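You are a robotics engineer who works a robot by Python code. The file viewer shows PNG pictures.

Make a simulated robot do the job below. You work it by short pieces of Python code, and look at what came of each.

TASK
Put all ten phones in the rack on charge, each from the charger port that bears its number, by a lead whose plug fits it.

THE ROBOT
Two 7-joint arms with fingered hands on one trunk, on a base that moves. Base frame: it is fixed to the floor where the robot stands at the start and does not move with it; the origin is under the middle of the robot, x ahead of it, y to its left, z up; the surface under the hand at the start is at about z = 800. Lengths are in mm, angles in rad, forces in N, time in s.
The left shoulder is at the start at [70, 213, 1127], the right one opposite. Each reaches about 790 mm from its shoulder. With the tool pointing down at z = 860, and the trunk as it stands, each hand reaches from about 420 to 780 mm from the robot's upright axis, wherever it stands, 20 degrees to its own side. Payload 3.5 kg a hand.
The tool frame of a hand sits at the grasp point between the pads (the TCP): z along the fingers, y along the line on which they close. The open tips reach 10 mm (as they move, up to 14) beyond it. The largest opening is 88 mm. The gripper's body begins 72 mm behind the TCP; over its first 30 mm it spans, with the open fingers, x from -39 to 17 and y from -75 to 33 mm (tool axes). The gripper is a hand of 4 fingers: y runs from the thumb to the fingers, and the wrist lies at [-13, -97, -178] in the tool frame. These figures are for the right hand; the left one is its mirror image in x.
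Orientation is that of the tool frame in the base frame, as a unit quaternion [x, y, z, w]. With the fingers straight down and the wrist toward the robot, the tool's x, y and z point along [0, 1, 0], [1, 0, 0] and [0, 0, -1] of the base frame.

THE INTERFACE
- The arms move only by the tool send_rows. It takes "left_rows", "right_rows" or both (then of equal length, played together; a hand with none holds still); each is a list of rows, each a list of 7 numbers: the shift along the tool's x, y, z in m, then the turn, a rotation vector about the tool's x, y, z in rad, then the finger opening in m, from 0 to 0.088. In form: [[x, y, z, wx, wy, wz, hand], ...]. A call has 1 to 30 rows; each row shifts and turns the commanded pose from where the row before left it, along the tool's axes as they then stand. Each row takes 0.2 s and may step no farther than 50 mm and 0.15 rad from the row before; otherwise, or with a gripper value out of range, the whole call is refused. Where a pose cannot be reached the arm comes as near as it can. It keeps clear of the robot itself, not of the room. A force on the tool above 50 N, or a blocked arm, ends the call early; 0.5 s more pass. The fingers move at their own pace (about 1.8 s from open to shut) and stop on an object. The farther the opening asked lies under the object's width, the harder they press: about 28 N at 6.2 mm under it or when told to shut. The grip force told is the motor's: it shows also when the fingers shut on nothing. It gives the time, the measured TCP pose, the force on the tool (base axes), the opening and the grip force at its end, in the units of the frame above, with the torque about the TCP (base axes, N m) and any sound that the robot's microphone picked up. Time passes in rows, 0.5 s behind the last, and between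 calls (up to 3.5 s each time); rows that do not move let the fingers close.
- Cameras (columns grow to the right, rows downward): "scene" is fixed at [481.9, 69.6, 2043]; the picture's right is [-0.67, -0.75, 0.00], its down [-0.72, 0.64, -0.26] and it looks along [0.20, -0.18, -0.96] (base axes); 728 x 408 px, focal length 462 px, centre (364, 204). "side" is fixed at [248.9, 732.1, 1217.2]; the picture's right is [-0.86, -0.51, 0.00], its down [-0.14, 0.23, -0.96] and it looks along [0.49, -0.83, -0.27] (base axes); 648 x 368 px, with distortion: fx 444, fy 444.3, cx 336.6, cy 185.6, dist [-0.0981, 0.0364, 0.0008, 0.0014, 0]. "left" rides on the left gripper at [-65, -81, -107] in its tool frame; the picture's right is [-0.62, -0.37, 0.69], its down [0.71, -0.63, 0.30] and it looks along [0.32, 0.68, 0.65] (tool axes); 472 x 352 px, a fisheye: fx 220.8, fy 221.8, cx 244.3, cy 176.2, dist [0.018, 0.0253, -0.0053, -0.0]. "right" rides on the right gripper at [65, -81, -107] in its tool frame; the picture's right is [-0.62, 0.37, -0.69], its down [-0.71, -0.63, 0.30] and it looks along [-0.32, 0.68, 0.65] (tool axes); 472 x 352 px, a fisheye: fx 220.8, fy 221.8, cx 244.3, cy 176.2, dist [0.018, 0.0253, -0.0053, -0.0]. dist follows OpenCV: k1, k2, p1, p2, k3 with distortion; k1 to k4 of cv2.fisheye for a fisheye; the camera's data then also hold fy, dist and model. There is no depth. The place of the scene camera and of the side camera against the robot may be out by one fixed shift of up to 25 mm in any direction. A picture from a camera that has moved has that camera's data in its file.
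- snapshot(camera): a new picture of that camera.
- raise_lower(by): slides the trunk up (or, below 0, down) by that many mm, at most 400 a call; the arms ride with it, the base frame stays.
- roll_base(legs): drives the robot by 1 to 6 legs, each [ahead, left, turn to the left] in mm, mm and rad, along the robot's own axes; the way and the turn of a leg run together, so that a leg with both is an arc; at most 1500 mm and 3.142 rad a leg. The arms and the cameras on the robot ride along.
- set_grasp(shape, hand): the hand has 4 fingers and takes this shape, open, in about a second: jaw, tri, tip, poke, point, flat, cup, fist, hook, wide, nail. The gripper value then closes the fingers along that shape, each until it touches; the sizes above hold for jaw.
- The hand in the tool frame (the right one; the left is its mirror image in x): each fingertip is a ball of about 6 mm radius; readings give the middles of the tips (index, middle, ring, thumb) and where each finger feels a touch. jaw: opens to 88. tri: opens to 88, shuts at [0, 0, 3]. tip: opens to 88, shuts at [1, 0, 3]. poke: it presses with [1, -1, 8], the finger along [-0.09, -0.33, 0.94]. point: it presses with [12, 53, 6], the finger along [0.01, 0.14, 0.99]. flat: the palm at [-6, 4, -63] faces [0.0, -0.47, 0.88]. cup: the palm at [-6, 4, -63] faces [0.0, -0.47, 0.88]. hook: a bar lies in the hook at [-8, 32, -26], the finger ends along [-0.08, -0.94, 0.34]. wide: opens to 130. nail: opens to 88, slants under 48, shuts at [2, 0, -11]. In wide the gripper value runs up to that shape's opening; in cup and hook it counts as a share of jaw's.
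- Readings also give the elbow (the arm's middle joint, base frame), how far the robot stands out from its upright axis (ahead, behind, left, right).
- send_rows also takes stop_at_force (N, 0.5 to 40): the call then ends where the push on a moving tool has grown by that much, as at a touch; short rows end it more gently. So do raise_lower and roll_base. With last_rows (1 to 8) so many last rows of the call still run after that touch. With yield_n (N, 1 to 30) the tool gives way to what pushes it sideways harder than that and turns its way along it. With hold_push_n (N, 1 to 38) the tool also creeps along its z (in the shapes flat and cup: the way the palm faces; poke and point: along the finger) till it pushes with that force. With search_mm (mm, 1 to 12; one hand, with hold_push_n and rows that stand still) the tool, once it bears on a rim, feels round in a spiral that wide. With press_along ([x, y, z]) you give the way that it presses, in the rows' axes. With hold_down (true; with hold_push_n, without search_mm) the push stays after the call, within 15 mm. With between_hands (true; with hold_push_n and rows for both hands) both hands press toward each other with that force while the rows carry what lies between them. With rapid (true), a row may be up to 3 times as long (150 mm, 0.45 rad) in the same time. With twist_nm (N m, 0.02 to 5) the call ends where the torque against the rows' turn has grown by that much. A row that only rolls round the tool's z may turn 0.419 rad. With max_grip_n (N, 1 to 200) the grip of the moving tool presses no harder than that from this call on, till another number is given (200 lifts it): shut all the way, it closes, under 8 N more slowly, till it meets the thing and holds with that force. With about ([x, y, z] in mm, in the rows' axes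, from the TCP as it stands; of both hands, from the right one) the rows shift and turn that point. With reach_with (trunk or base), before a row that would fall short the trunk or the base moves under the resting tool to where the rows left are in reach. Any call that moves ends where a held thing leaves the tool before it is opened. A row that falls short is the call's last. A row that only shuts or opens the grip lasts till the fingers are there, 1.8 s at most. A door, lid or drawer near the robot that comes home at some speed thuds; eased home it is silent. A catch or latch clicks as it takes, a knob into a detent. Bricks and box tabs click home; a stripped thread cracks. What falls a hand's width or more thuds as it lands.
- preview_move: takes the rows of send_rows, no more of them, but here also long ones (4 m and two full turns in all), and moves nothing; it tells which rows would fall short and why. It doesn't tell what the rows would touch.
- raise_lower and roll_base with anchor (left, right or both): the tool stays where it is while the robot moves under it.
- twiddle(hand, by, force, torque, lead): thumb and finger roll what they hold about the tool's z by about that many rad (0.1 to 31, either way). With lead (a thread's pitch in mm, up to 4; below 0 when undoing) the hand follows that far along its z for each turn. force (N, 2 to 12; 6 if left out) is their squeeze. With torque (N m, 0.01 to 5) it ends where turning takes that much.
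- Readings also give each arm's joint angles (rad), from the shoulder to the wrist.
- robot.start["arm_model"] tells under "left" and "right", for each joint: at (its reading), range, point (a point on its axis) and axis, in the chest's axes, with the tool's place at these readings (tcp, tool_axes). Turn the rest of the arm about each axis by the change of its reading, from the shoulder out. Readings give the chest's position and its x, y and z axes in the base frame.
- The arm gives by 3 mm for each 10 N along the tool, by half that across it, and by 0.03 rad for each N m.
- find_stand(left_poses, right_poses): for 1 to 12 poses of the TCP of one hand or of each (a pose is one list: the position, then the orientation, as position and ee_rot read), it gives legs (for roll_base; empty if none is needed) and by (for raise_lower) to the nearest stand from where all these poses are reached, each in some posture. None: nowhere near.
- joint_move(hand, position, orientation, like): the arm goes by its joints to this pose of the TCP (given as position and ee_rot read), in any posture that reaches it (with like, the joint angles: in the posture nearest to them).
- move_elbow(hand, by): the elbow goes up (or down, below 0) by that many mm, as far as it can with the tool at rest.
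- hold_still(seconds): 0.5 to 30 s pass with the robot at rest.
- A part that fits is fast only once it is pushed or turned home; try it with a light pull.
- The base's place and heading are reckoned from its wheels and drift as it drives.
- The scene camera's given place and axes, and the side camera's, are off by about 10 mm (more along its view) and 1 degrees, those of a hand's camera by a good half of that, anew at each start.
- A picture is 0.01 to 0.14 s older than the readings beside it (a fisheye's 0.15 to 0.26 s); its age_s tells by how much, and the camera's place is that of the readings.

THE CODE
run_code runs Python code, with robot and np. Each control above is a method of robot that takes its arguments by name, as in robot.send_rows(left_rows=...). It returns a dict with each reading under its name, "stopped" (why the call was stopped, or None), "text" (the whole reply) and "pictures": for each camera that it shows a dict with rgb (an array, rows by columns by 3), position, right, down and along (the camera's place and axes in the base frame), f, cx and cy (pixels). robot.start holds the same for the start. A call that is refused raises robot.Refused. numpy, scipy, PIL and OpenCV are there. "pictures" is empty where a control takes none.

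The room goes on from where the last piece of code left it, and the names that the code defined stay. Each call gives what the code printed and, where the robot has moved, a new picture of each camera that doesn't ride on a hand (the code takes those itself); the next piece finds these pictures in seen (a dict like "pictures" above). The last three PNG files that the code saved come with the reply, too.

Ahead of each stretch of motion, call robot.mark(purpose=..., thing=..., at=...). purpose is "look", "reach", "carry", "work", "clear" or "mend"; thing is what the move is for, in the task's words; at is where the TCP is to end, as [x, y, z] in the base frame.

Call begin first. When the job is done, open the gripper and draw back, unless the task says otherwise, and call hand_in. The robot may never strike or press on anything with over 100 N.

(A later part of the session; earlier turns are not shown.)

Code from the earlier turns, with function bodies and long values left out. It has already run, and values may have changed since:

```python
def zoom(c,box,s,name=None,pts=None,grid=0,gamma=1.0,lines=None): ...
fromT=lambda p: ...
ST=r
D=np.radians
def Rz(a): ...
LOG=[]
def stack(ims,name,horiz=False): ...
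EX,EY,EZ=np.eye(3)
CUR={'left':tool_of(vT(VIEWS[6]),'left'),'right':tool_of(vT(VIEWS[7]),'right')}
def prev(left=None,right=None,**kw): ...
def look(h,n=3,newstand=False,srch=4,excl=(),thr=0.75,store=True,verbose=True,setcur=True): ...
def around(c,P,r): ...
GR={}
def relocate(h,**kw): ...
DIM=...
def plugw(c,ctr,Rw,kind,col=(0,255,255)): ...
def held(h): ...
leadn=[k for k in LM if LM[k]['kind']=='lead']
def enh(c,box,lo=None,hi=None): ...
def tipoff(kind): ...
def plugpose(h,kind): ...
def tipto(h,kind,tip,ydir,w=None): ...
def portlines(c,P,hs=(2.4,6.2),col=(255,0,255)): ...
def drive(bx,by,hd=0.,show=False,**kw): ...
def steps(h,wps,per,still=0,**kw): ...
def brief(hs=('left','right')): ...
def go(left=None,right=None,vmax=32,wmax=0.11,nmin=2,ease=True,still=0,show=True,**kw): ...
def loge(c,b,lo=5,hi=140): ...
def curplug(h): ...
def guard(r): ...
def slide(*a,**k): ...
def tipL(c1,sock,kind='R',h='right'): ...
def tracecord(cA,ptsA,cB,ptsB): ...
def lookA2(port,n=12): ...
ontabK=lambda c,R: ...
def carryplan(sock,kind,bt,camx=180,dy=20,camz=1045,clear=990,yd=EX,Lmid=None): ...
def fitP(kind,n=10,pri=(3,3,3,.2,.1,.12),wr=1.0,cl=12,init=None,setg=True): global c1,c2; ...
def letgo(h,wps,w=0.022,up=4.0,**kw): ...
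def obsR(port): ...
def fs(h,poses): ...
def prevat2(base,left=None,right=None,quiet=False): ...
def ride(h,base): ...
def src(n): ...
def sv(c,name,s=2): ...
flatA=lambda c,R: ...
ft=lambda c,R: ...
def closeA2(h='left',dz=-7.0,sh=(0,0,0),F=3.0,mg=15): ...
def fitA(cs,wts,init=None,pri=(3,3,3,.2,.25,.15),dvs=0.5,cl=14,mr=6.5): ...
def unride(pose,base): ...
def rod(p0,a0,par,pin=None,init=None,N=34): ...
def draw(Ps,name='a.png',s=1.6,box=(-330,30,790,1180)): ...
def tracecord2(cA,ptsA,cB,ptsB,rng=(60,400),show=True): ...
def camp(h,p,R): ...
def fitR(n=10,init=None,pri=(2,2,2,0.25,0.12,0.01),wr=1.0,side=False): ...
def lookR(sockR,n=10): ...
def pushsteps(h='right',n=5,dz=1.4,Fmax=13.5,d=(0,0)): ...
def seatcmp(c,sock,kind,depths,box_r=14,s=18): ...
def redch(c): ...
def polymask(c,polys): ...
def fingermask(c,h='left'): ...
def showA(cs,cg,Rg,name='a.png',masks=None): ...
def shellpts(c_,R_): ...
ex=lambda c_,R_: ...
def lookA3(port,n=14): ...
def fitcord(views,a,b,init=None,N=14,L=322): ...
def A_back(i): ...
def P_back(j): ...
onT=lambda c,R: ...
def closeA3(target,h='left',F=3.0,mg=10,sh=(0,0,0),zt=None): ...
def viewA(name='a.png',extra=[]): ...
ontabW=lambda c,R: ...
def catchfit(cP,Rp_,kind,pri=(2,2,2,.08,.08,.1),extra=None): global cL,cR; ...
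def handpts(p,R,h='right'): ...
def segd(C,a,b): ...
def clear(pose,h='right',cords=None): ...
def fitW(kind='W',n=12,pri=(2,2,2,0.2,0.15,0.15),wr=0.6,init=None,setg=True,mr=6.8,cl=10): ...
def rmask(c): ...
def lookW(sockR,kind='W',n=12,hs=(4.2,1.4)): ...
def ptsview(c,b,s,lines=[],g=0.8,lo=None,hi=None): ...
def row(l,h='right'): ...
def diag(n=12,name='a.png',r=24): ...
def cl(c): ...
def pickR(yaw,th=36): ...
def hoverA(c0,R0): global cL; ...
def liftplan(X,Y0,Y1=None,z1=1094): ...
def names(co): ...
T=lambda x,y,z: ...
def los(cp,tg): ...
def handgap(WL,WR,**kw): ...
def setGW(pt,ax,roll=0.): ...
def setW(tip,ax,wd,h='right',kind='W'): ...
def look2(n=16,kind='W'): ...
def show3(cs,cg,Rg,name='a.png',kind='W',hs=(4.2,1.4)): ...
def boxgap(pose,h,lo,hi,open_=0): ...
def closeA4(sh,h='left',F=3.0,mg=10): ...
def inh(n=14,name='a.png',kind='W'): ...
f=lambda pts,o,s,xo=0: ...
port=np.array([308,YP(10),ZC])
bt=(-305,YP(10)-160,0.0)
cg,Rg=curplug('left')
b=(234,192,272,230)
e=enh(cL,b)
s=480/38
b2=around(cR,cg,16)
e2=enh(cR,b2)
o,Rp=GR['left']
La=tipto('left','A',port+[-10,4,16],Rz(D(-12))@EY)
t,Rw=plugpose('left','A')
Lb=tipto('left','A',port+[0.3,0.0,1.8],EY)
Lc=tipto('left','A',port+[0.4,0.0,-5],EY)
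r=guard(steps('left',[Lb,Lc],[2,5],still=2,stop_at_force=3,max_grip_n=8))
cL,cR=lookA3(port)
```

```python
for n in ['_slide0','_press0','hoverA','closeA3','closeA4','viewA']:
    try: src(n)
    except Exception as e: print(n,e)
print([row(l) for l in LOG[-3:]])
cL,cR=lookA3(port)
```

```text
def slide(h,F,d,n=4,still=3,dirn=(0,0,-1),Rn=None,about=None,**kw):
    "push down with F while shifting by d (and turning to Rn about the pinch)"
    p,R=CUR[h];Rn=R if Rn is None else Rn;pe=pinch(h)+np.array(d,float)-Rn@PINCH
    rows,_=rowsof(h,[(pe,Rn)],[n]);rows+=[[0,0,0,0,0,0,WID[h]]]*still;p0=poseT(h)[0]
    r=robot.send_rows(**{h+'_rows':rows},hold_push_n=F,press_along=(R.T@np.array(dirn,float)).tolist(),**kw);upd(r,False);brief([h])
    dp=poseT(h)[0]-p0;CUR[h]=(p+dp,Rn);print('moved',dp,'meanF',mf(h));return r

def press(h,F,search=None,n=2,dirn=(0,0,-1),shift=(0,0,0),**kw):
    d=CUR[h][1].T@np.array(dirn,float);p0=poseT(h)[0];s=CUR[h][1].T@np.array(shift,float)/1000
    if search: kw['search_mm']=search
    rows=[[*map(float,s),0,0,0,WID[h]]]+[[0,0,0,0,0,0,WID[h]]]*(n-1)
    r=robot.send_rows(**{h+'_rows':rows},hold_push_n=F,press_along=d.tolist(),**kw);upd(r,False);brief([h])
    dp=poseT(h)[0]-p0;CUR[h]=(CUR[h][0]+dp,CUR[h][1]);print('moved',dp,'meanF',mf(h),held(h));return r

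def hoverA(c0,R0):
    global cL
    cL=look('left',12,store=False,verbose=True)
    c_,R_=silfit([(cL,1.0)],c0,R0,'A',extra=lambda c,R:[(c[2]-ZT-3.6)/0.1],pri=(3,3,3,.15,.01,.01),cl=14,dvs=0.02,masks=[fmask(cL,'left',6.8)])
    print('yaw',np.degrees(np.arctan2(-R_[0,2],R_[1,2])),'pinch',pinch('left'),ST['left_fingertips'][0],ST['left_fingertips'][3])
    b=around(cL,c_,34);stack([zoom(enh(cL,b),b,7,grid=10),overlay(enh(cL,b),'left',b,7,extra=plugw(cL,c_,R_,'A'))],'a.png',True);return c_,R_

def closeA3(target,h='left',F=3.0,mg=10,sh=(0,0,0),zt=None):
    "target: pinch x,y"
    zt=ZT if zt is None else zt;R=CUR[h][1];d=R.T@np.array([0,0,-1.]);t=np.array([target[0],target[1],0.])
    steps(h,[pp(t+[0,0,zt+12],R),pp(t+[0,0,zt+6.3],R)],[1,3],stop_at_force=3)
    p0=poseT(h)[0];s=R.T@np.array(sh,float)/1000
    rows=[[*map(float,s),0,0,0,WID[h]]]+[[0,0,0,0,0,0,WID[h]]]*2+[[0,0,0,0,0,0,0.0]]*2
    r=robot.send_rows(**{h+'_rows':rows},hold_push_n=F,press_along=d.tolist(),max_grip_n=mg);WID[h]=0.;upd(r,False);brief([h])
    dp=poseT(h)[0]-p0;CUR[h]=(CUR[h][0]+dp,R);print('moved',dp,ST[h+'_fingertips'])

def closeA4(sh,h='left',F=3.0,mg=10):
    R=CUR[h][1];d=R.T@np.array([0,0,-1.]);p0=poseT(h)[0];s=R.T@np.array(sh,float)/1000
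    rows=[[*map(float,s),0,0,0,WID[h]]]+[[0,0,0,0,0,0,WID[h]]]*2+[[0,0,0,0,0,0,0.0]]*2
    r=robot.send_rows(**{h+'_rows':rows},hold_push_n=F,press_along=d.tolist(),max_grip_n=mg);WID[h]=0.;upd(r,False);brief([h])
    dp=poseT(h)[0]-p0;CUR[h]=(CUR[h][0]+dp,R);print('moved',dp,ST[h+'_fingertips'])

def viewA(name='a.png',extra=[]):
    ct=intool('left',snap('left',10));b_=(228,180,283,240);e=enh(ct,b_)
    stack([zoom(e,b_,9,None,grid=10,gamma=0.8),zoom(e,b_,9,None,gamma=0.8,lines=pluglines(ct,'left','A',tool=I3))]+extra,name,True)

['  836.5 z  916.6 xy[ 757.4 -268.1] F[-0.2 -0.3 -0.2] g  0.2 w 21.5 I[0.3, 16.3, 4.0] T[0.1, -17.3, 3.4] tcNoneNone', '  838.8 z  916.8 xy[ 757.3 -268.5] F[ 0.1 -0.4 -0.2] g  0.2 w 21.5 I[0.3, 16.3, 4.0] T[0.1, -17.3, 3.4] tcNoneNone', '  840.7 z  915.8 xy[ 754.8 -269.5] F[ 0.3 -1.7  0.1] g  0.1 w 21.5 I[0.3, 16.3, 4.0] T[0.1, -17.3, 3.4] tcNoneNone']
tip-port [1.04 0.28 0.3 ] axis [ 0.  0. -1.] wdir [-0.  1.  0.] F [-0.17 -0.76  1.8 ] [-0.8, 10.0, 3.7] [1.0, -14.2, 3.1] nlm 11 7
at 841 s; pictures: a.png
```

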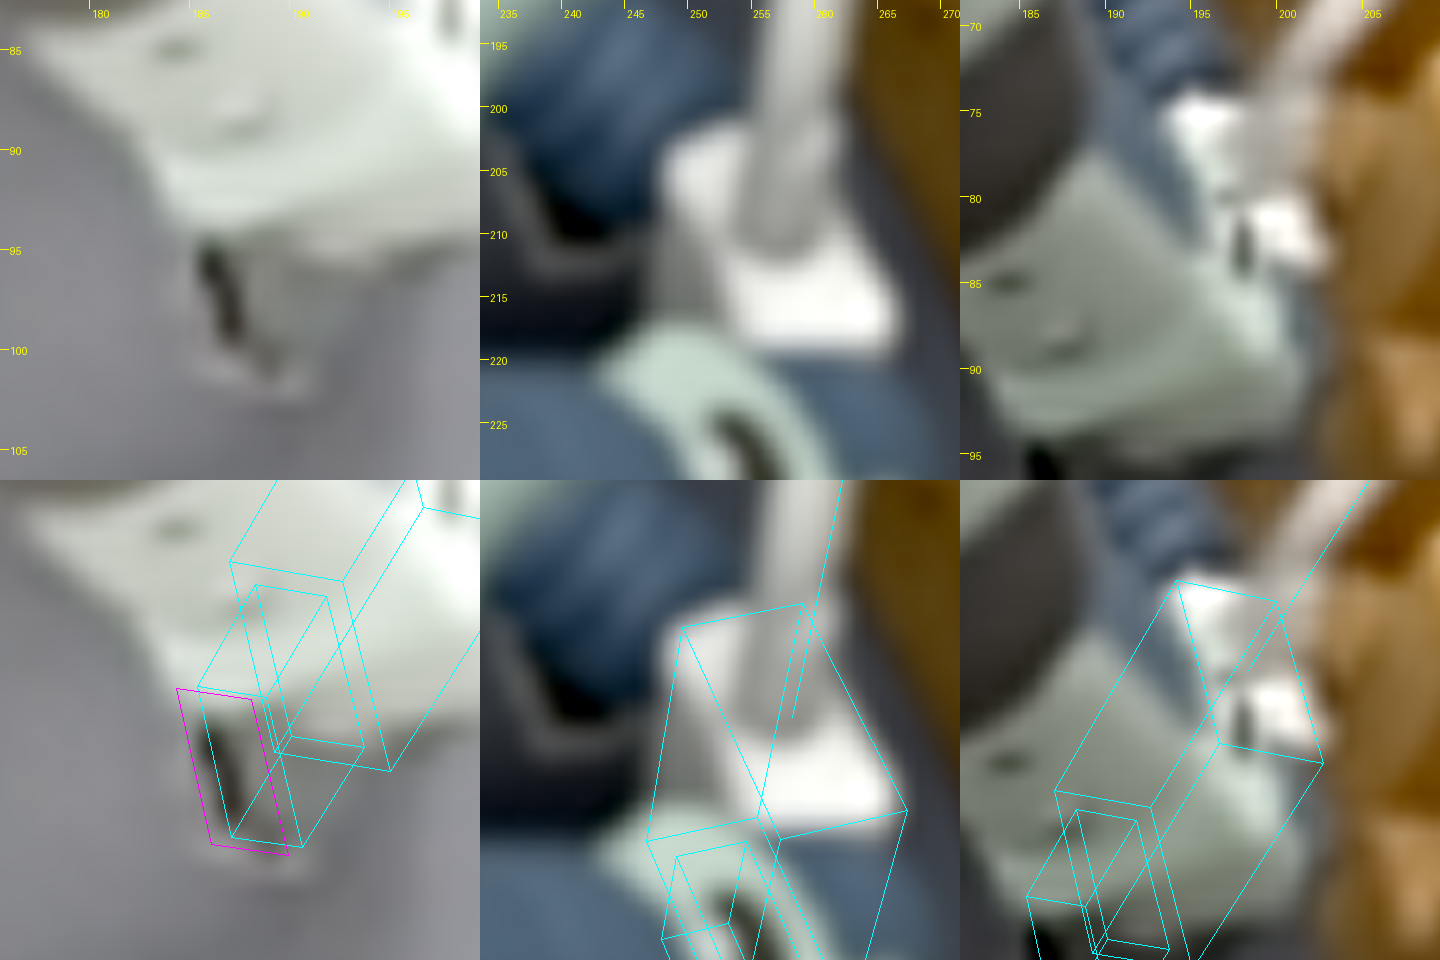

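```python
robot.mark(purpose='work',thing='large plug of the lead for phone 10 into port 10',at=fromT(CUR['left'][0]+[-1.4,0,-9]).tolist())
p,R=CUR['left']
r=steps('left',[(p+[0,0,2.2],R),(p+[-1.5,0,2.2],R)],[1,1],still=1)
p,R=CUR['left']
r=steps('left',[(p+[0,0,-5.5],R)],[5],still=0,stop_at_force=3)
cL,cR=lookA3(port)
```

```text
t 841.7 stopped None [] cmd [-1.5  0.   2.2] read [-1.2  -0.51  0.5 ] F [0.08 0.49 0.  ] g 4.1 left_touch: [[-1.0, 6.0, 2.5], -, -, [0.6, -10.0, 2.5]]
t 843.2 stopped stopped in row 5 (left hand): the force  [] cmd [ 0.   0.  -5.5] read [-1.3   0.57 -1.7 ] F [ 0.49 -0.08  1.3 ] g 6.2 left_touch: [[-0.5, 5.9, 2.9], -, -, [0.0, -10.0, 2.5]]
tip-port [-1.32  0.06 -0.38] axis [ 0.  0. -1.] wdir [-0.  1.  0.] F [ 0.49 -0.08  1.3 ] [-2.5, 8.5, 3.8] [1.6, -14.0, 2.4] nlm 10 6
at 843 s; pictures: scene, side, a.png
```

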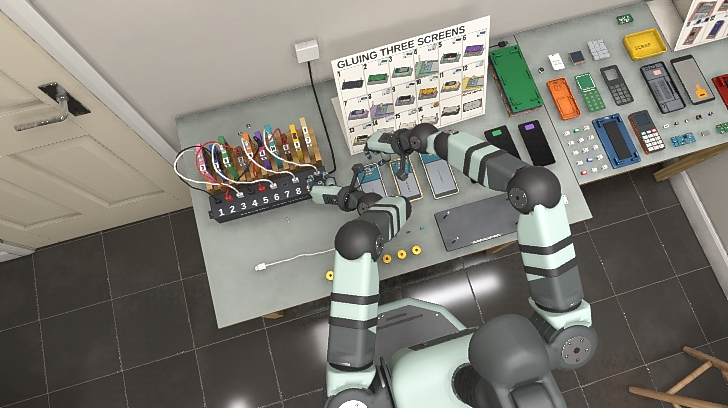

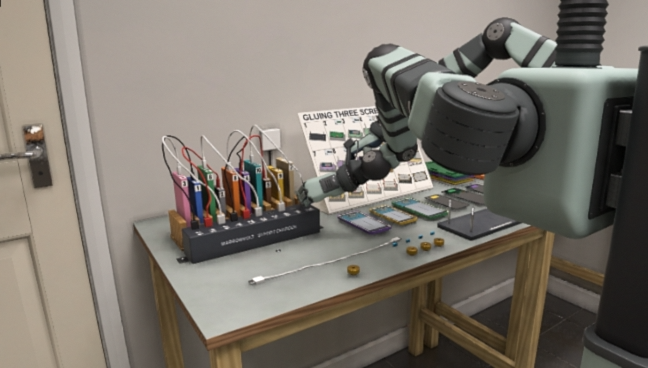

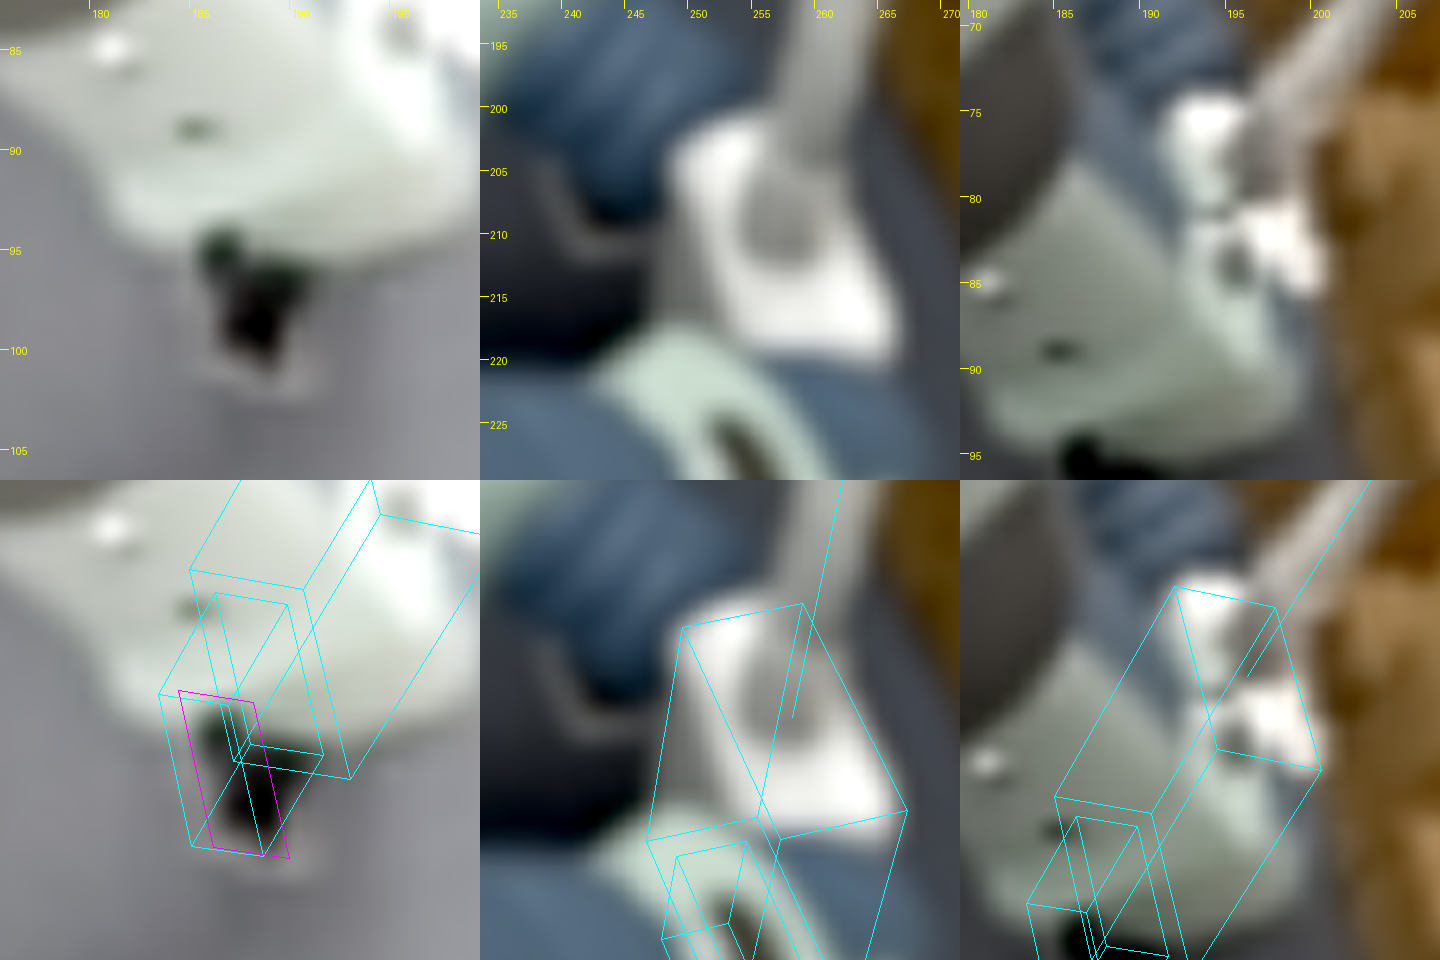

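```python
cR=look('right',24,excl=leadn,verbose=False,store=False);cL=look('left',24,excl=leadn,verbose=False,store=False)
cg,Rg=curplug('left')
b=around(cR,port+[0,0,14],30);e=loge(cR,b,10,200);s=620/(b[2]-b[0])
r1=stack([zoom(e,b,s,grid=5,gamma=1),zoom(e,b,s,gamma=1,lines=plugw(cR,cg,Rg,'A')+portlines(cR,port))],None)
b=(222,178,290,246);e=loge(cL,b,10,200);s=620/68
r2=stack([zoom(e,b,s,grid=5,gamma=1),zoom(e,b,s,gamma=1,lines=plugw(cL,cg,Rg,'A')+portlines(cL,port))],None)
stack([r1,r2],'a.png',True)
print(ST['left_fingertips'],ST['left_touch'] if 'left_touch' in ST else held('left'),ST['left_torque'] if 'left_torque' in ST else '')
print(ST['text'])
print(DIM['A'],tipoff('A'))
```

```text
[[-2.5, 8.5, 3.8], [6.4, -2.0, -49.1], [20.7, -3.9, -54.1], [1.6, -14.0, 2.4]] [[-0.5, 5.9, 2.9], None, None, [0.0, -10.0, 2.5]] 
t: 843.2
left_position: [838.2, -133.6, 888.0]
left_ee_rot: [0.189, 0.87, -0.095, 0.445]
left_contact_force: [0.4, -0.3, 1.3]
left_wrist_torque: [0.0, -0.04, 0.04]
left_width: 10.8
left_grip_force: 6.2
left_shape: tip
left_fingertips: [[-2.5, 8.5, 3.8], [6.4, -2.0, -49.1], [20.7, -3.9, -54.1], [1.6, -14.0, 2.4]]
left_touch: [[-0.5, 5.9, 2.9], -, -, [0.0, -10.0, 2.5]]
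left_joint angles: [1.904, -0.279, 0.515, 1.457, 1.339, 0.218, 2.103]
left_elbow: [587.3, -50.0, 1196.1]
right_position: [755.0, -269.4, 915.6]
right_ee_rot: [0.609, 0.788, 0.05, -0.073]
right_contact_force: [0.8, 0.1, 0.2]
right_wrist_torque: [0.02, -0.02, -0.03]
right_width: 21.5
right_grip_force: 0.1
right_shape: tip
right_fingertips: [[0.3, 16.3, 4.0], [-7.0, -2.3, -39.6], [-20.6, -6.1, -46.9], [0.1, -17.3, 3.4]]
right_joint angles: [2.119, 0.026, 0.38, 1.349, -0.154, -0.344, -0.483]
right_elbow: [431.9, -333.3, 1258.8]
left joints allow a turn about the tool's z of: [0.349, -0.175]
trunk travel left (down, up): [-692.0, 148.0]
robot x, y, heading: [230.2, 4.8, -0.479]
stands out: [652.0, 265.0, 278.0, 273.0]
chest position: [230.7, 3.6, 1128.8]
chest axes: [[0.8881, -0.4597, -0.0038], [0.4597, 0.8881, 0.0004], [0.0032, -0.0021, 1.0]]
stopped in row 5 (left hand): the force on the tool changed by as much as was asked; the commanded pose now lies on the row's line, as far along as the tool got
((7.2, 15.1, 19.2), (4.5, 12, 8.5)) 18.1
at 843 s; pictures: a.png
```

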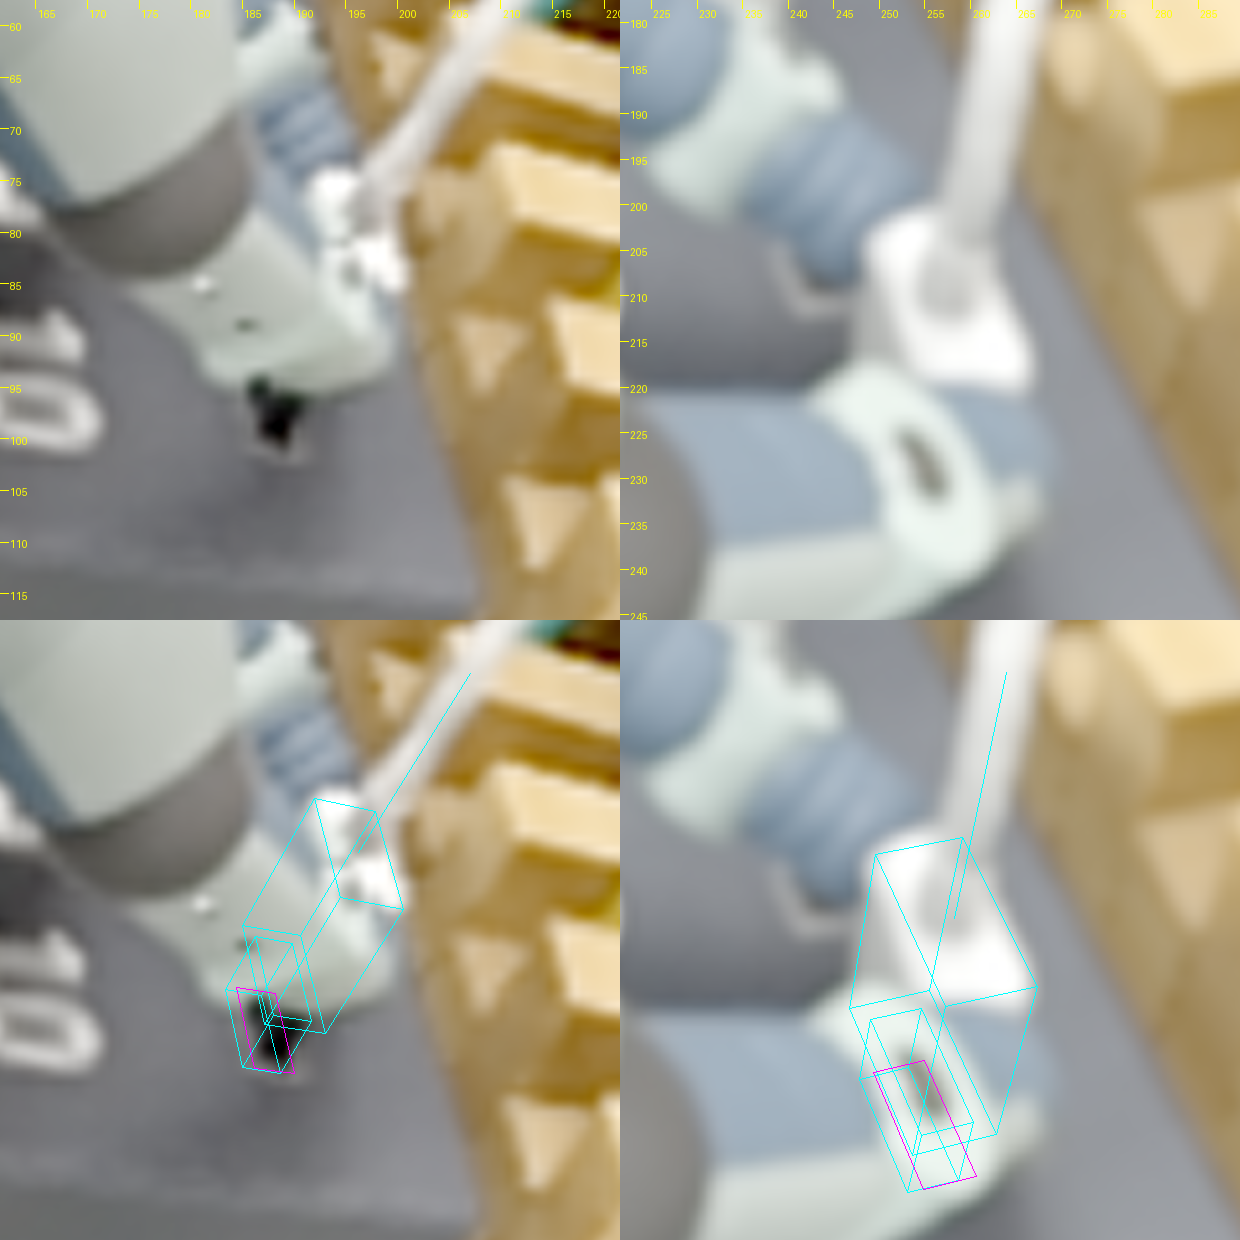

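```python
print(type(LOG[-1]),len(LOG))
def rowL(r):
    return f"{r['t']:7.1f} p{np.round(r['left_position'],1)} F{np.round(r['left_contact_force'],1)} g{r['left_grip_force']:5.1f} w{r['left_width']:5.1f} I{r['left_fingertips'][0]} T{r['left_fingertips'][3]} tc{r['left_touch'][0]}{r['left_touch'][3]} {'SNAP' if 'heard' in r['text'] else ''}"
for r in LOG:
    try:
        if r['left_grip_force']>3 and 868<r['left_position'][2]<897: print(rowL(r))
    except Exception as e: pass
```

```text
<class 'dict'> 395
at 843 s; pictures: none, as the robot has not moved
```

```python
for l in LOG:
    if l['left_grip_force']>3 and 868<l['left_position'][2]<897: print(row(l,'left'))
```

```text
53.0 z  885.4 xy[928.5  67. ] F[-0.2  0.4  1.5] g  8.3 w 13.6 I[-0.6, 11.1, 2.9] T[0.1, -11.9, 2.3] tc[-1.0, 7.2, 3.0][-0.8, -8.0, 2.2]
   70.3 z  883.6 xy[929.8  66.1] F[-0.3  0.4  2.2] g  6.2 w 10.5 I[0.4, 10.7, 4.4] T[-1.3, -13.5, 2.9] tc[-1.0, 6.0, 3.9][-1.0, -9.3, 3.3]
   71.7 z  884.1 xy[928.3  68.2] F[-0.2 -0.4  0.8] g  7.0 w 11.1 I[0.4, 10.7, 4.4] T[-1.1, -13.3, 1.6] tc[-1.2, 6.9, 2.7][-1.0, -8.7, 1.8]
   73.5 z  879.9 xy[929.   66.6] F[-1.  -0.5  6.8] g 15.1 w 10.4 I[-1.2, 10.0, 3.2] T[-1.1, -13.3, 1.6] tc[-0.7, 7.6, 2.5][-0.9, -8.5, 2.9]
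   74.9 z  877.3 xy[928.1  66.8] F[-0.9 -1.4  7.8] g 15.3 w 10.7 I[-2.7, 10.2, 4.5] T[-1.6, -12.7, 1.5] tc[-3.4, 7.8, 3.0][-1.8, -9.5, 2.1]
   76.3 z  872.3 xy[928.3  67.8] F[-1.  -0.3 10.9] g 28.3 w  9.1 I[-1.0, 10.2, 2.3] T[-3.4, -10.4, 1.5] tc[-1.3, 8.8, 2.8][-2.8, -8.2, 1.9]
   77.8 z  874.8 xy[929.2  66.9] F[ 0.4 -0.1  4.2] g 12.2 w 11.7 I[-0.2, 10.8, 2.5] T[0.2, -11.7, 2.0] tc[0.3, 8.5, 3.0][0.1, -7.5, 2.5]
  178.5 z  894.3 xy[958.  117.6] F[ 0.6  0.2 -0.2] g  6.9 w 11.5 I[-1.3, 9.0, 3.4] T[0.0, -13.7, 2.4] tc[-1.1, 6.9, 3.2][0.5, -9.0, 1.9]
  180.6 z  886.9 xy[957.3 117.2] F[-0.8 -0.4 -0.3] g  8.2 w 11.6 I[-1.3, 9.0, 3.4] T[0.2, -12.8, 2.1] tc[-1.1, 6.7, 3.3][0.3, -8.9, 1.9]
  182.0 z  878.7 xy[955.6 120. ] F[-1.7  1.   9.5] g 27.9 w  8.2 I[-1.2, 9.8, 3.8] T[-3.2, -11.4, 2.3] tc[-0.8, 7.7, 3.3][-3.2, -7.9, 1.8]
  183.7 z  875.2 xy[956.8 118.5] F[-2.9  2.4 13.5] g 28.3 w  7.8 I[-1.2, 9.8, 3.8] T[-2.4, -10.2, 1.9] tc[-1.1, 8.0, 3.0][-1.6, -8.5, 2.2]
  184.9 z  877.9 xy[957.  117.6] F[-1.9  1.9  5.5] g 11.7 w  9.7 I[-0.1, 9.9, 4.5] T[1.7, -12.7, 1.6] tc[-0.2, 7.2, 2.7][1.3, -8.8, 1.7]
  439.9 z  891.6 xy[919.1  96.1] F[ 0.4 -1.2  0.4] g 17.9 w  3.9 I[-2.0, 6.8, 2.7] T[0.0, -7.0, 2.3] tc[-1.8, 4.8, 3.0][-0.8, -2.8, 2.3]
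  441.1 z  888.2 xy[919.1  97.2] F[-0.2  0.7  1.4] g 18.1 w  4.0 I[-2.0, 6.8, 2.7] T[0.0, -7.0, 2.3] tc[-0.7, 5.0, 3.2][-1.2, -3.5, 1.9]
  442.2 z  886.3 xy[918.7  97.1] F[-0.3 -0.   3.6] g 10.1 w  3.2 I[-1.4, 5.1, 1.6] T[4.3, -8.3, 3.3] tc[0.0, 2.7, 4.1][2.0, -6.3, 2.3]
  444.2 z  886.4 xy[919.6  95.7] F[0.9 0.5 7.3] g  9.7 w  5.2 I[-1.6, 7.0, 3.1] T[-2.8, -7.8, 1.7] tc[-2.2, 3.7, 2.7][-3.1, -3.7, 2.2]
  446.6 z  888.2 xy[944.6  85.9] F[-0.2  0.3 -0.1] g 17.9 w  4.3 I[-1.5, 5.3, 2.4] T[-2.1, -8.1, 2.0] tc[-1.0, 4.4, 2.8][-0.4, -3.8, 2.1]
  448.3 z  890.5 xy[945.9  84.3] F[-0.   0.  -0.3] g 18.0 w  4.3 I[-1.5, 5.3, 2.4] T[-2.1, -8.1, 2.0] tc[-1.1, 4.0, 2.8][-2.0, -3.9, 1.8]
  449.9 z  887.1 xy[947.4  83.9] F[-0.5 -0.6  0.4] g 17.9 w  4.3 I[-1.5, 5.3, 2.4] T[-2.1, -8.1, 2.0] tc[-0.3, 3.5, 2.9][-0.6, -4.0, 1.9]
  450.8 z  885.2 xy[944.7  83.2] F[-0.4 -0.9  4.9] g 28.2 w  3.9 I[-1.5, 5.3, 2.4] T[-2.2, -7.5, 1.9] tc[-1.0, 3.4, 3.4][-1.1, -3.6, 2.5]
  452.7 z  882.5 xy[944.8  81.1] F[-1.7 -3.2 12.1] g 28.3 w  3.9 I[-1.5, 5.3, 2.4] T[-2.2, -7.5, 1.9] tc[-0.6, 3.9, 2.9][-1.3, -3.2, 2.3]
  454.5 z  886.4 xy[946.5  86.3] F[-0.5 -2.8  5.4] g 19.8 w  3.4 I[-1.2, 6.8, 3.6] T[-2.2, -7.5, 1.9] tc[-1.6, 3.6, 3.4][-2.1, -4.2, 1.8]
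  456.1 z  881.1 xy[948.7  85.6] F[-1.7 -2.1 10. ] g 28.2 w  3.7 I[-1.2, 6.8, 3.6] T[-1.4, -7.0, 1.6] tc[-2.0, 3.6, 2.6][-1.6, -3.3, 2.6]
  457.7 z  876.4 xy[947.8  84.2] F[-2.2 -2.2 13.4] g 28.4 w  3.7 I[-1.0, 6.1, 2.8] T[-1.2, -6.5, 1.5] tc[-2.2, 4.2, 3.0][-1.3, -3.5, 2.5]
  459.0 z  878.9 xy[947.8  86.9] F[-0.3 -2.7  5.7] g 12.3 w  4.2 I[-4.2, 7.3, 3.5] T[-2.5, -8.2, 1.6] tc[-3.9, 3.4, 3.3][-3.3, -3.3, 4.0]
  521.3 z  893.8 xy[914.3  34.3] F[ 0.   0.1 -0.3] g  6.7 w  9.8 I[-0.7, 10.9, 3.6] T[-0.4, -12.9, 2.7] tc[-1.1, 7.7, 3.5][0.0, -8.3, 2.7]
  523.1 z  888.0 xy[914.1  33.6] F[0.5 0.6 0.6] g  9.2 w 10.2 I[-0.9, 11.4, 4.3] T[-0.7, -11.6, 1.9] tc[-0.6, 7.9, 3.2][0.0, -8.2, 1.2]
  524.5 z  884.5 xy[916.2  32.9] F[-0.6  0.8  4.6] g 28.1 w  8.0 I[-0.6, 10.7, 4.1] T[-2.2, -10.2, 1.6] tc[-0.7, 9.3, 2.9][-0.4, -7.0, 1.7]
  526.8 z  878.4 xy[915.   33.8] F[-2.3  1.  13.2] g 27.2 w  7.9 I[-0.6, 10.7, 4.1] T[-0.2, -10.8, 1.6] tc[-0.7, 9.5, 3.8][-0.1, -7.0, 2.1]
  612.6 z  894.7 xy[905.2   2.8] F[ 0.4 -0.4  0.1] g  7.5 w 12.0 I[-0.7, 10.8, 3.2] T[1.9, -12.1, 3.5] tc[0.0, 7.8, 2.7][1.5, -7.6, 2.9]
  614.6 z  887.0 xy[906.9   4.7] F[-0.1 -0.2  0. ] g 11.0 w 11.5 I[-3.3, 10.9, 2.9] T[2.2, -12.3, 1.8] tc[-2.3, 8.5, 2.4][0.4, -7.8, 2.6]
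  616.9 z  887.1 xy[904.3   1. ] F[ 0.6 -1.2  1.8] g 11.9 w 13.1 I[-1.3, 11.2, 2.4] T[0.9, -11.3, 2.0] tc[-1.0, 8.1, 2.5][-0.1, -6.8, 1.6]
  618.1 z  885.8 xy[906.9   2. ] F[-0.6 -1.2  4.8] g 28.2 w 11.2 I[-1.1, 10.5, 1.6] T[0.9, -11.7, 1.7] tc[-1.2, 8.2, 2.1][1.0, -8.3, 1.6]
  619.7 z  885.6 xy[904.5  -0.3] F[-0.4 -0.6  3.4] g 28.5 w 10.6 I[-1.1, 10.5, 1.6] T[2.1, -10.8, 1.7] tc[-0.7, 8.1, 2.2][0.4, -7.9, 1.5]
  622.2 z  894.2 xy[908.4   8.5] F[-0.1  0.2 -0.3] g  3.1 w 11.7 I[-0.5, 11.1, 3.1] T[0.3, -12.9, 3.0] tc[0.7, 7.8, 3.0][-0.3, -7.7, 3.2]
  623.7 z  890.4 xy[907.8   5.3] F[ 0.4 -0.4  0.1] g  3.6 w 11.7 I[-0.5, 11.1, 3.1] T[0.3, -12.9, 3.0] tc[-0.2, 8.0, 3.3][-0.3, -8.4, 3.2]
  625.1 z  887.8 xy[907.6   5.6] F[-0.8 -0.7  1.3] g  4.7 w 13.1 I[-1.0, 10.6, 3.6] T[1.4, -13.1, 3.5] tc[-1.0, 8.1, 3.2][1.6, -8.5, 3.6]
  626.7 z  888.4 xy[907.8   4.5] F[-1.  -0.5  1.1] g  5.5 w 12.9 I[0.2, 10.5, 2.5] T[1.4, -13.1, 3.5] tc[-0.8, 8.2, 3.3][0.8, -8.0, 3.3]
  628.7 z  886.7 xy[906.3   5.8] F[-0.2 -1.4  0.8] g  5.6 w 11.6 I[-1.1, 10.7, 2.4] T[1.4, -13.1, 3.5] tc[-1.3, 8.0, 2.9][-0.1, -7.9, 3.4]
  630.0 z  882.6 xy[906.4   5.3] F[-1.  -0.7  4.5] g 19.3 w 10.0 I[-1.1, 10.7, 2.4] T[-1.0, -10.7, 3.4] tc[-0.6, 7.7, 3.2][-0.8, -7.6, 2.6]
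  631.6 z  881.5 xy[907.6   3.9] F[-1.7 -1.5  8.9] g 27.9 w  9.7 I[-1.1, 10.7, 2.4] T[-1.2, -11.1, 2.1] tc[-0.9, 7.7, 2.6][-0.7, -8.3, 2.3]
  633.6 z  873.9 xy[906.1   3.5] F[-2.6 -1.9 12.5] g 28.3 w 10.2 I[-1.4, 10.5, 3.2] T[-1.2, -11.1, 2.1] tc[-0.8, 7.5, 3.8][0.0, -8.2, 1.5]
  700.4 z  891.9 xy[896.2 -27. ] F[ 0.1  0.1 -0.3] g  6.7 w 10.6 I[-0.5, 10.1, 2.8] T[0.0, -12.4, 3.5] tc[-0.4, 7.0, 3.2][0.2, -9.4, 2.5]
  702.2 z  886.2 xy[892.5 -27. ] F[-0.8  0.7  0.9] g  7.5 w 12.1 I[-1.5, 11.1, 3.4] T[0.7, -12.9, 2.2] tc[-0.2, 7.2, 3.4][0.1, -9.0, 2.0]
  703.5 z  883.6 xy[893.3 -25.3] F[-0.8 -0.4  3.9] g 17.9 w 10.3 I[-0.9, 8.2, 3.2] T[-0.6, -12.4, 3.9] tc[-1.2, 7.1, 3.1][0.2, -9.2, 3.1]
  704.8 z  881.5 xy[891.8 -26.4] F[-1.9 -0.2  9.6] g 26.1 w  8.8 I[-0.9, 8.2, 3.2] T[-1.0, -11.5, 3.1] tc[-0.5, 7.5, 3.1][-1.3, -8.2, 2.6]
  706.7 z  875.9 xy[894.3 -24.6] F[-1.7 -1.4 12.2] g 25.9 w  8.9 I[-0.9, 8.2, 3.2] T[-0.5, -12.6, 1.7] tc[-0.9, 7.4, 2.8][-1.0, -8.9, 1.5]
  774.6 z  892.9 xy[865.4 -79.6] F[ 0.1 -0.2 -0. ] g  6.8 w 12.9 I[-0.3, 11.6, 2.8] T[1.1, -12.9, 2.5] tc[-0.5, 6.8, 2.8][1.2, -9.5, 1.9]
  776.2 z  888.2 xy[866.9 -77.9] F[-0.5 -1.4  0.6] g  4.9 w 10.3 I[-1.7, 10.9, 3.3] T[-0.5, -12.9, 2.7] tc[-1.4, 8.1, 3.1][0.3, -8.3, 3.0]
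  777.5 z  887.3 xy[867.  -78.1] F[-0.7 -0.5  3.9] g 10.8 w 11.7 I[-1.1, 10.6, 2.8] T[-0.5, -12.4, 1.9] tc[-1.3, 7.9, 3.7][1.0, -7.7, 1.6]
  778.9 z  882.7 xy[866.2 -78.1] F[-1.  -0.2  8. ] g 21.7 w  9.8 I[-0.4, 11.6, 3.0] T[-1.3, -10.6, 1.5] tc[-0.7, 8.4, 2.3][-0.8, -7.8, 1.2]
  781.1 z  876.9 xy[866.2 -79.8] F[-1.9 -0.5 13. ] g 26.4 w  9.3 I[-1.1, 9.5, 2.6] T[-1.3, -10.6, 1.5] tc[-1.1, 7.9, 3.2][-0.7, -7.8, 1.9]
  838.8 z  891.7 xy[ 839.  -135.9] F[-0.3 -0.2  0. ] g  6.2 w  8.6 I[-1.4, 8.8, 4.1] T[1.2, -14.0, 2.7] tc[-0.9, 6.0, 4.0][0.4, -10.0, 2.6]
  840.7 z  889.2 xy[ 840.4 -134.8] F[-0.2 -0.8  1.8] g  4.8 w  9.4 I[-0.8, 10.0, 3.7] T[1.0, -14.2, 3.1] tc[-0.6, 5.5, 4.3][1.1, -10.3, 3.2]
  841.7 z  889.7 xy[ 839.1 -134.7] F[0.1 0.5 0. ] g  4.1 w 11.6 I[-0.9, 10.6, 2.7] T[1.6, -14.0, 2.4] tc[-1.0, 6.0, 2.5][0.6, -10.0, 2.5]
  843.2 z  888.0 xy[ 838.2 -133.6] F[ 0.5 -0.1  1.3] g  6.2 w 10.8 I[-2.5, 8.5, 3.8] T[1.6, -14.0, 2.4] tc[-0.5, 5.9, 2.9][0.0, -10.0, 2.5]
at 843 s; pictures: none, as the robot has not moved
```

```python
r=slide('left',6.5,[0.7,0,0],n=2,still=3,max_grip_n=11)
cL,cR=lookA3(port)
```

```text
t 844.6 stopped: None []
  left T [ 302.2 -349.8  886. ] F [-0.7 -0.7  4.2] w 11.4 g 11.1 q [ 1.89 -0.28  0.51  1.45  1.34  0.22  2.1 ]  [[-2.4, 5.1, 3.4], -, -, [-0.5, -9.6, 2.3]]
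moved [ 1.19 -2.31 -2.  ] meanF [-0.72 -0.73  4.22]
tip-port [-0.57 -0.86 -2.27] axis [ 0.  0. -1.] wdir [-0.  1.  0.] F [-0.72 -0.73  4.22] [-2.9, 7.3, 3.4] [1.6, -14.0, 2.4] nlm 10 6
at 845 s; pictures: scene, side, a.png
```

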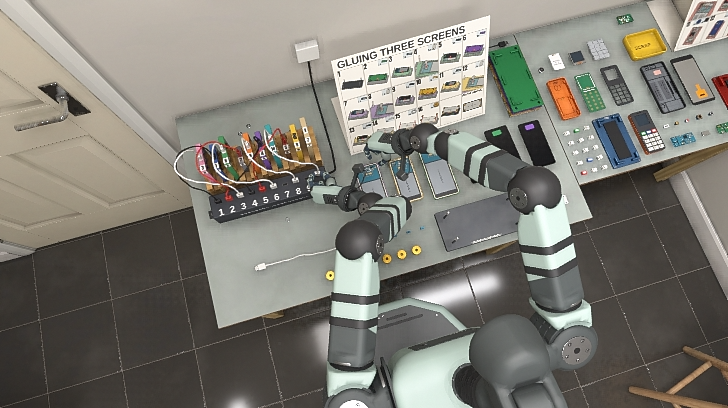

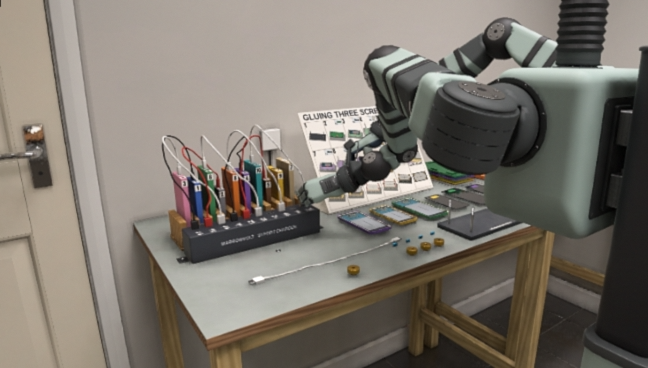

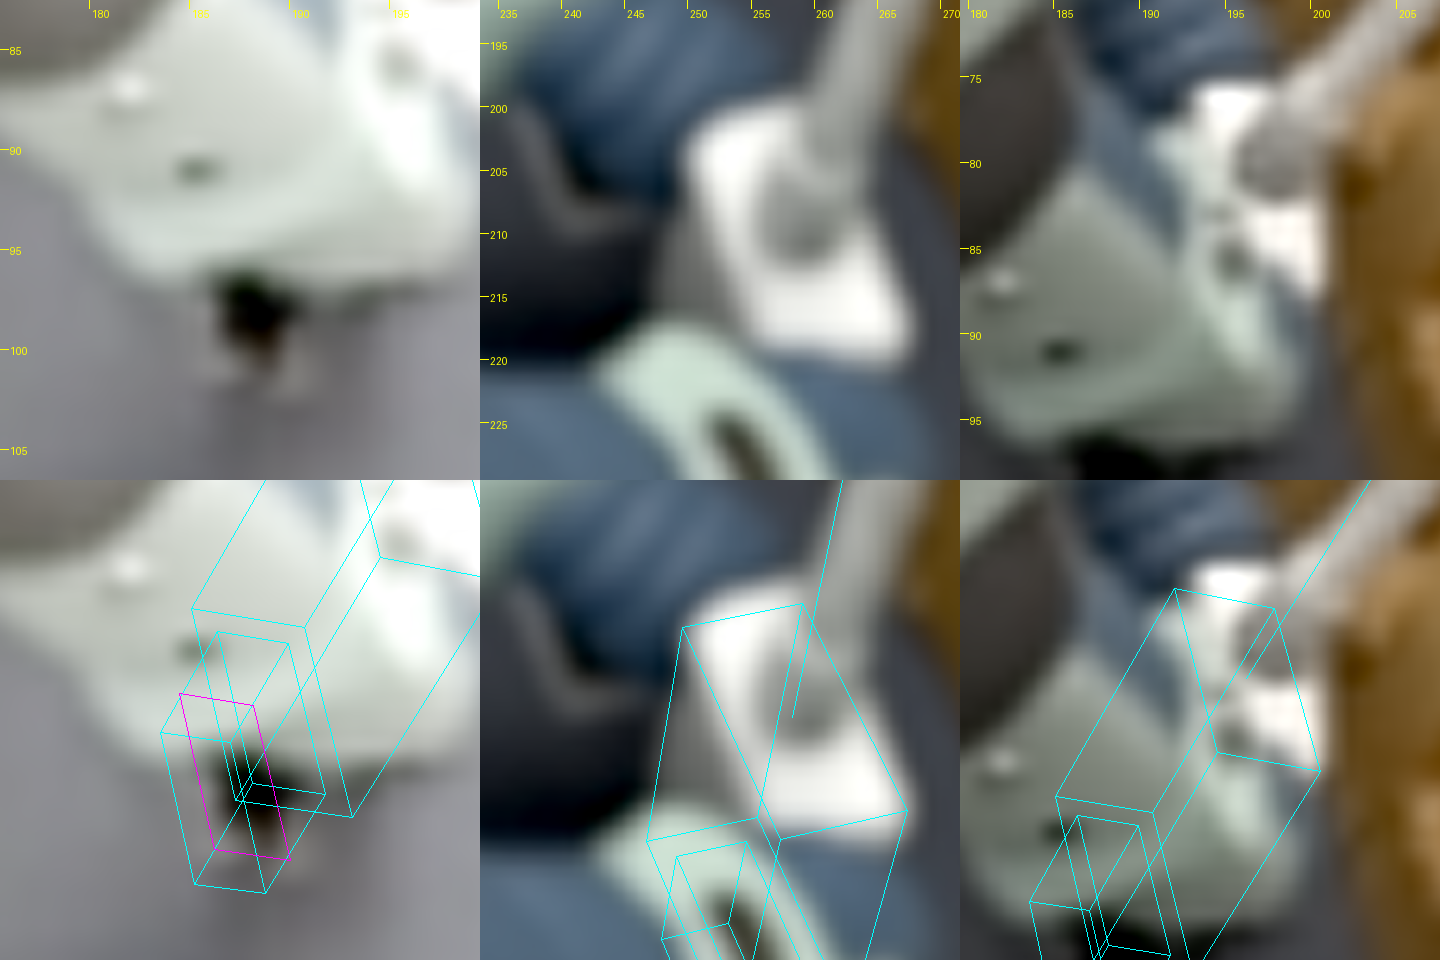

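```python
r=slide('left',11,[0.5,0.6,0],n=2,still=3,max_grip_n=20)
cL,cR=lookA3(port)
```

```text
t 845.7 stopped: None []
  left T [ 302.4 -348.2  885.6] F [-1.1 -0.1 10.8] w 8.7 g 19.8 q [ 1.89 -0.28  0.5   1.44  1.34  0.23  2.1 ]  [[-0.7, 5.2, 2.9], -, -, [-0.1, -10.4, 2.2]]
moved [ 0.16  1.66 -0.4 ] meanF [-1.11 -0.12 10.8 ]
tip-port [-0.45  1.3  -2.43] axis [ 0.01  0.01 -1.  ] wdir [-0.    1.    0.01] F [-1.11 -0.12 10.8 ] [-1.5, 8.0, 2.2] [1.1, -14.1, 2.6] nlm 10 8
at 846 s; pictures: scene, side, a.png
```

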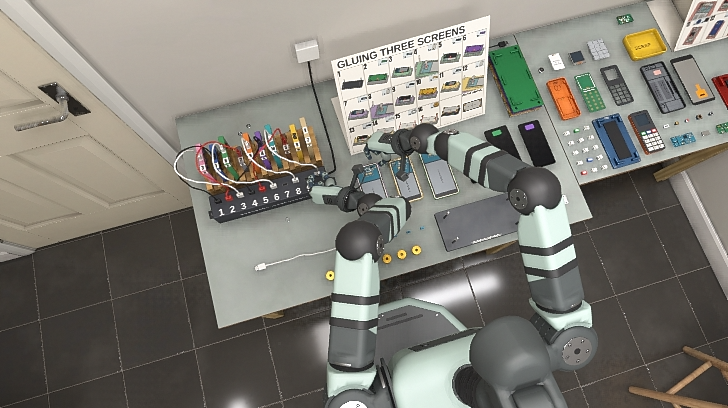

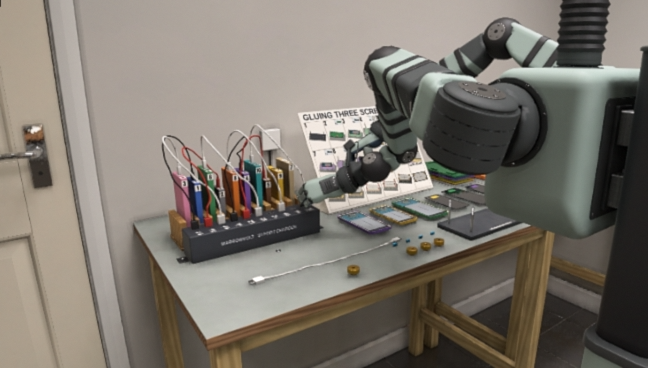

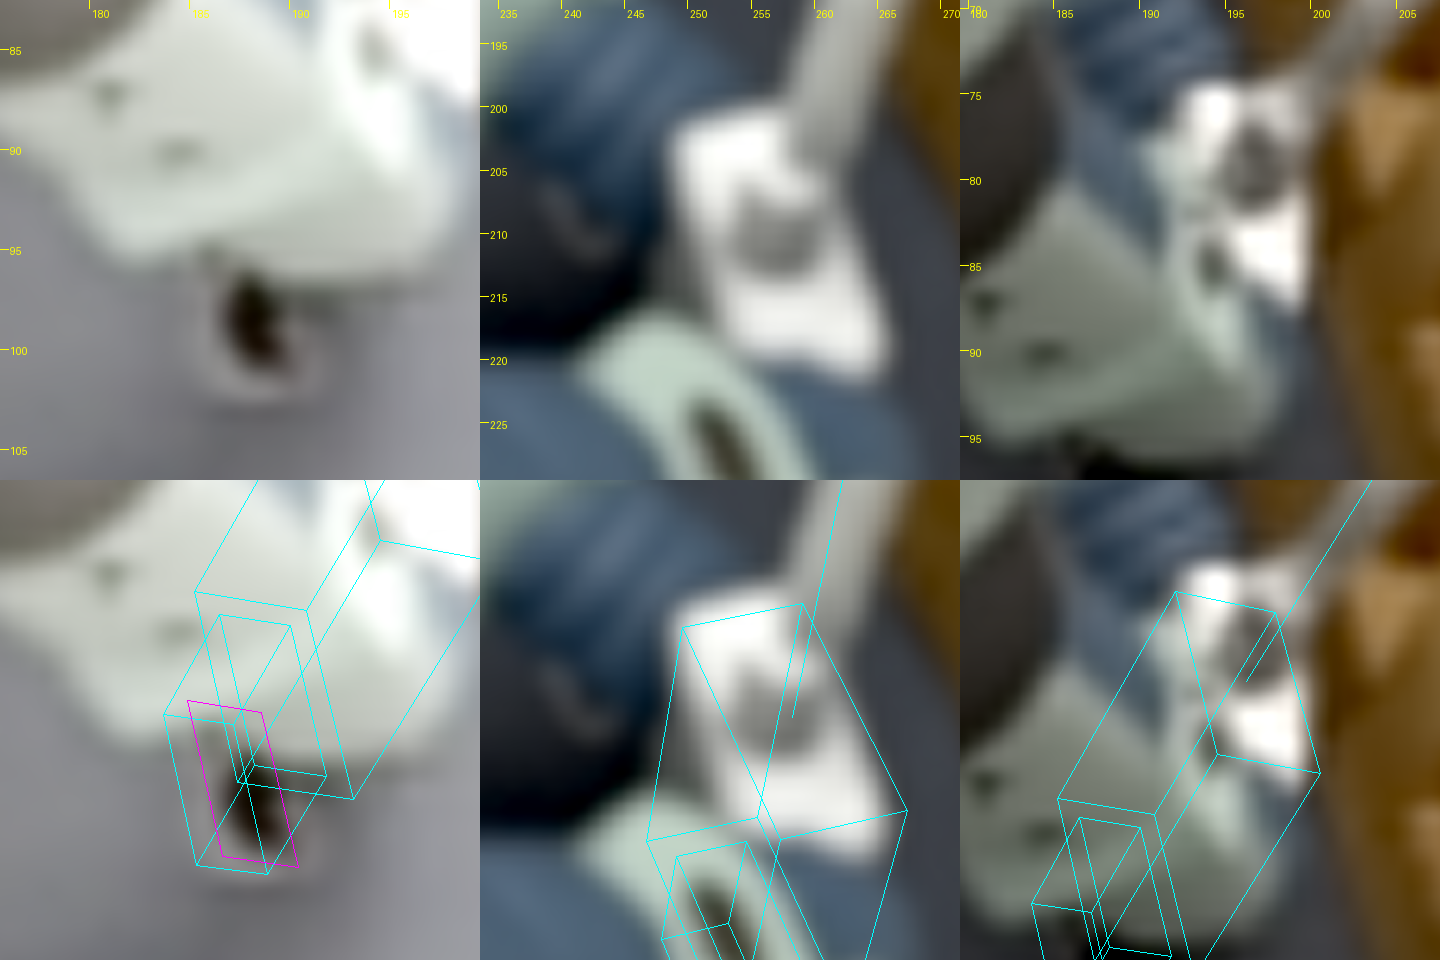

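```python
cR=look('right',30,excl=leadn,verbose=False,store=False);cL=look('left',30,excl=leadn,verbose=False,store=False)
cg,Rg=curplug('left')
def showA(cR,cL,cg,Rg,name='a.png'):
    b=around(cR,port+[0,0,14],22);e=loge(cR,b,10,230);s=620/(b[2]-b[0])
    r1=stack([zoom(e,b,s,grid=5,gamma=1),zoom(e,b,s,gamma=1,lines=plugw(cR,cg,Rg,'A')+portlines(cR,port))],None)
    b=(236,190,276,230);e=enh(cL,b);s=620/40
    r2=stack([zoom(e,b,s,grid=5,gamma=1),zoom(e,b,s,gamma=1,lines=plugw(cL,cg,Rg,'A'))],None)
    stack([r1,r2],name,True)
showA(cR,cL,cg,Rg)
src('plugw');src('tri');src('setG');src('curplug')
```

```text
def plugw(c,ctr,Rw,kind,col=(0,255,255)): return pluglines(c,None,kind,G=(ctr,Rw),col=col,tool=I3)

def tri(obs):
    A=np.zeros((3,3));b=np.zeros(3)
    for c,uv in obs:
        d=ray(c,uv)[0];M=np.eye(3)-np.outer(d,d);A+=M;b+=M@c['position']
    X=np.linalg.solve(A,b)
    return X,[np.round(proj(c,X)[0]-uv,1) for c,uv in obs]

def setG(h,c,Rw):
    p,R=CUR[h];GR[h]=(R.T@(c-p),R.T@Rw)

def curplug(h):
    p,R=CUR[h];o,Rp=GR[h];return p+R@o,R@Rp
at 846 s; pictures: a.png
```

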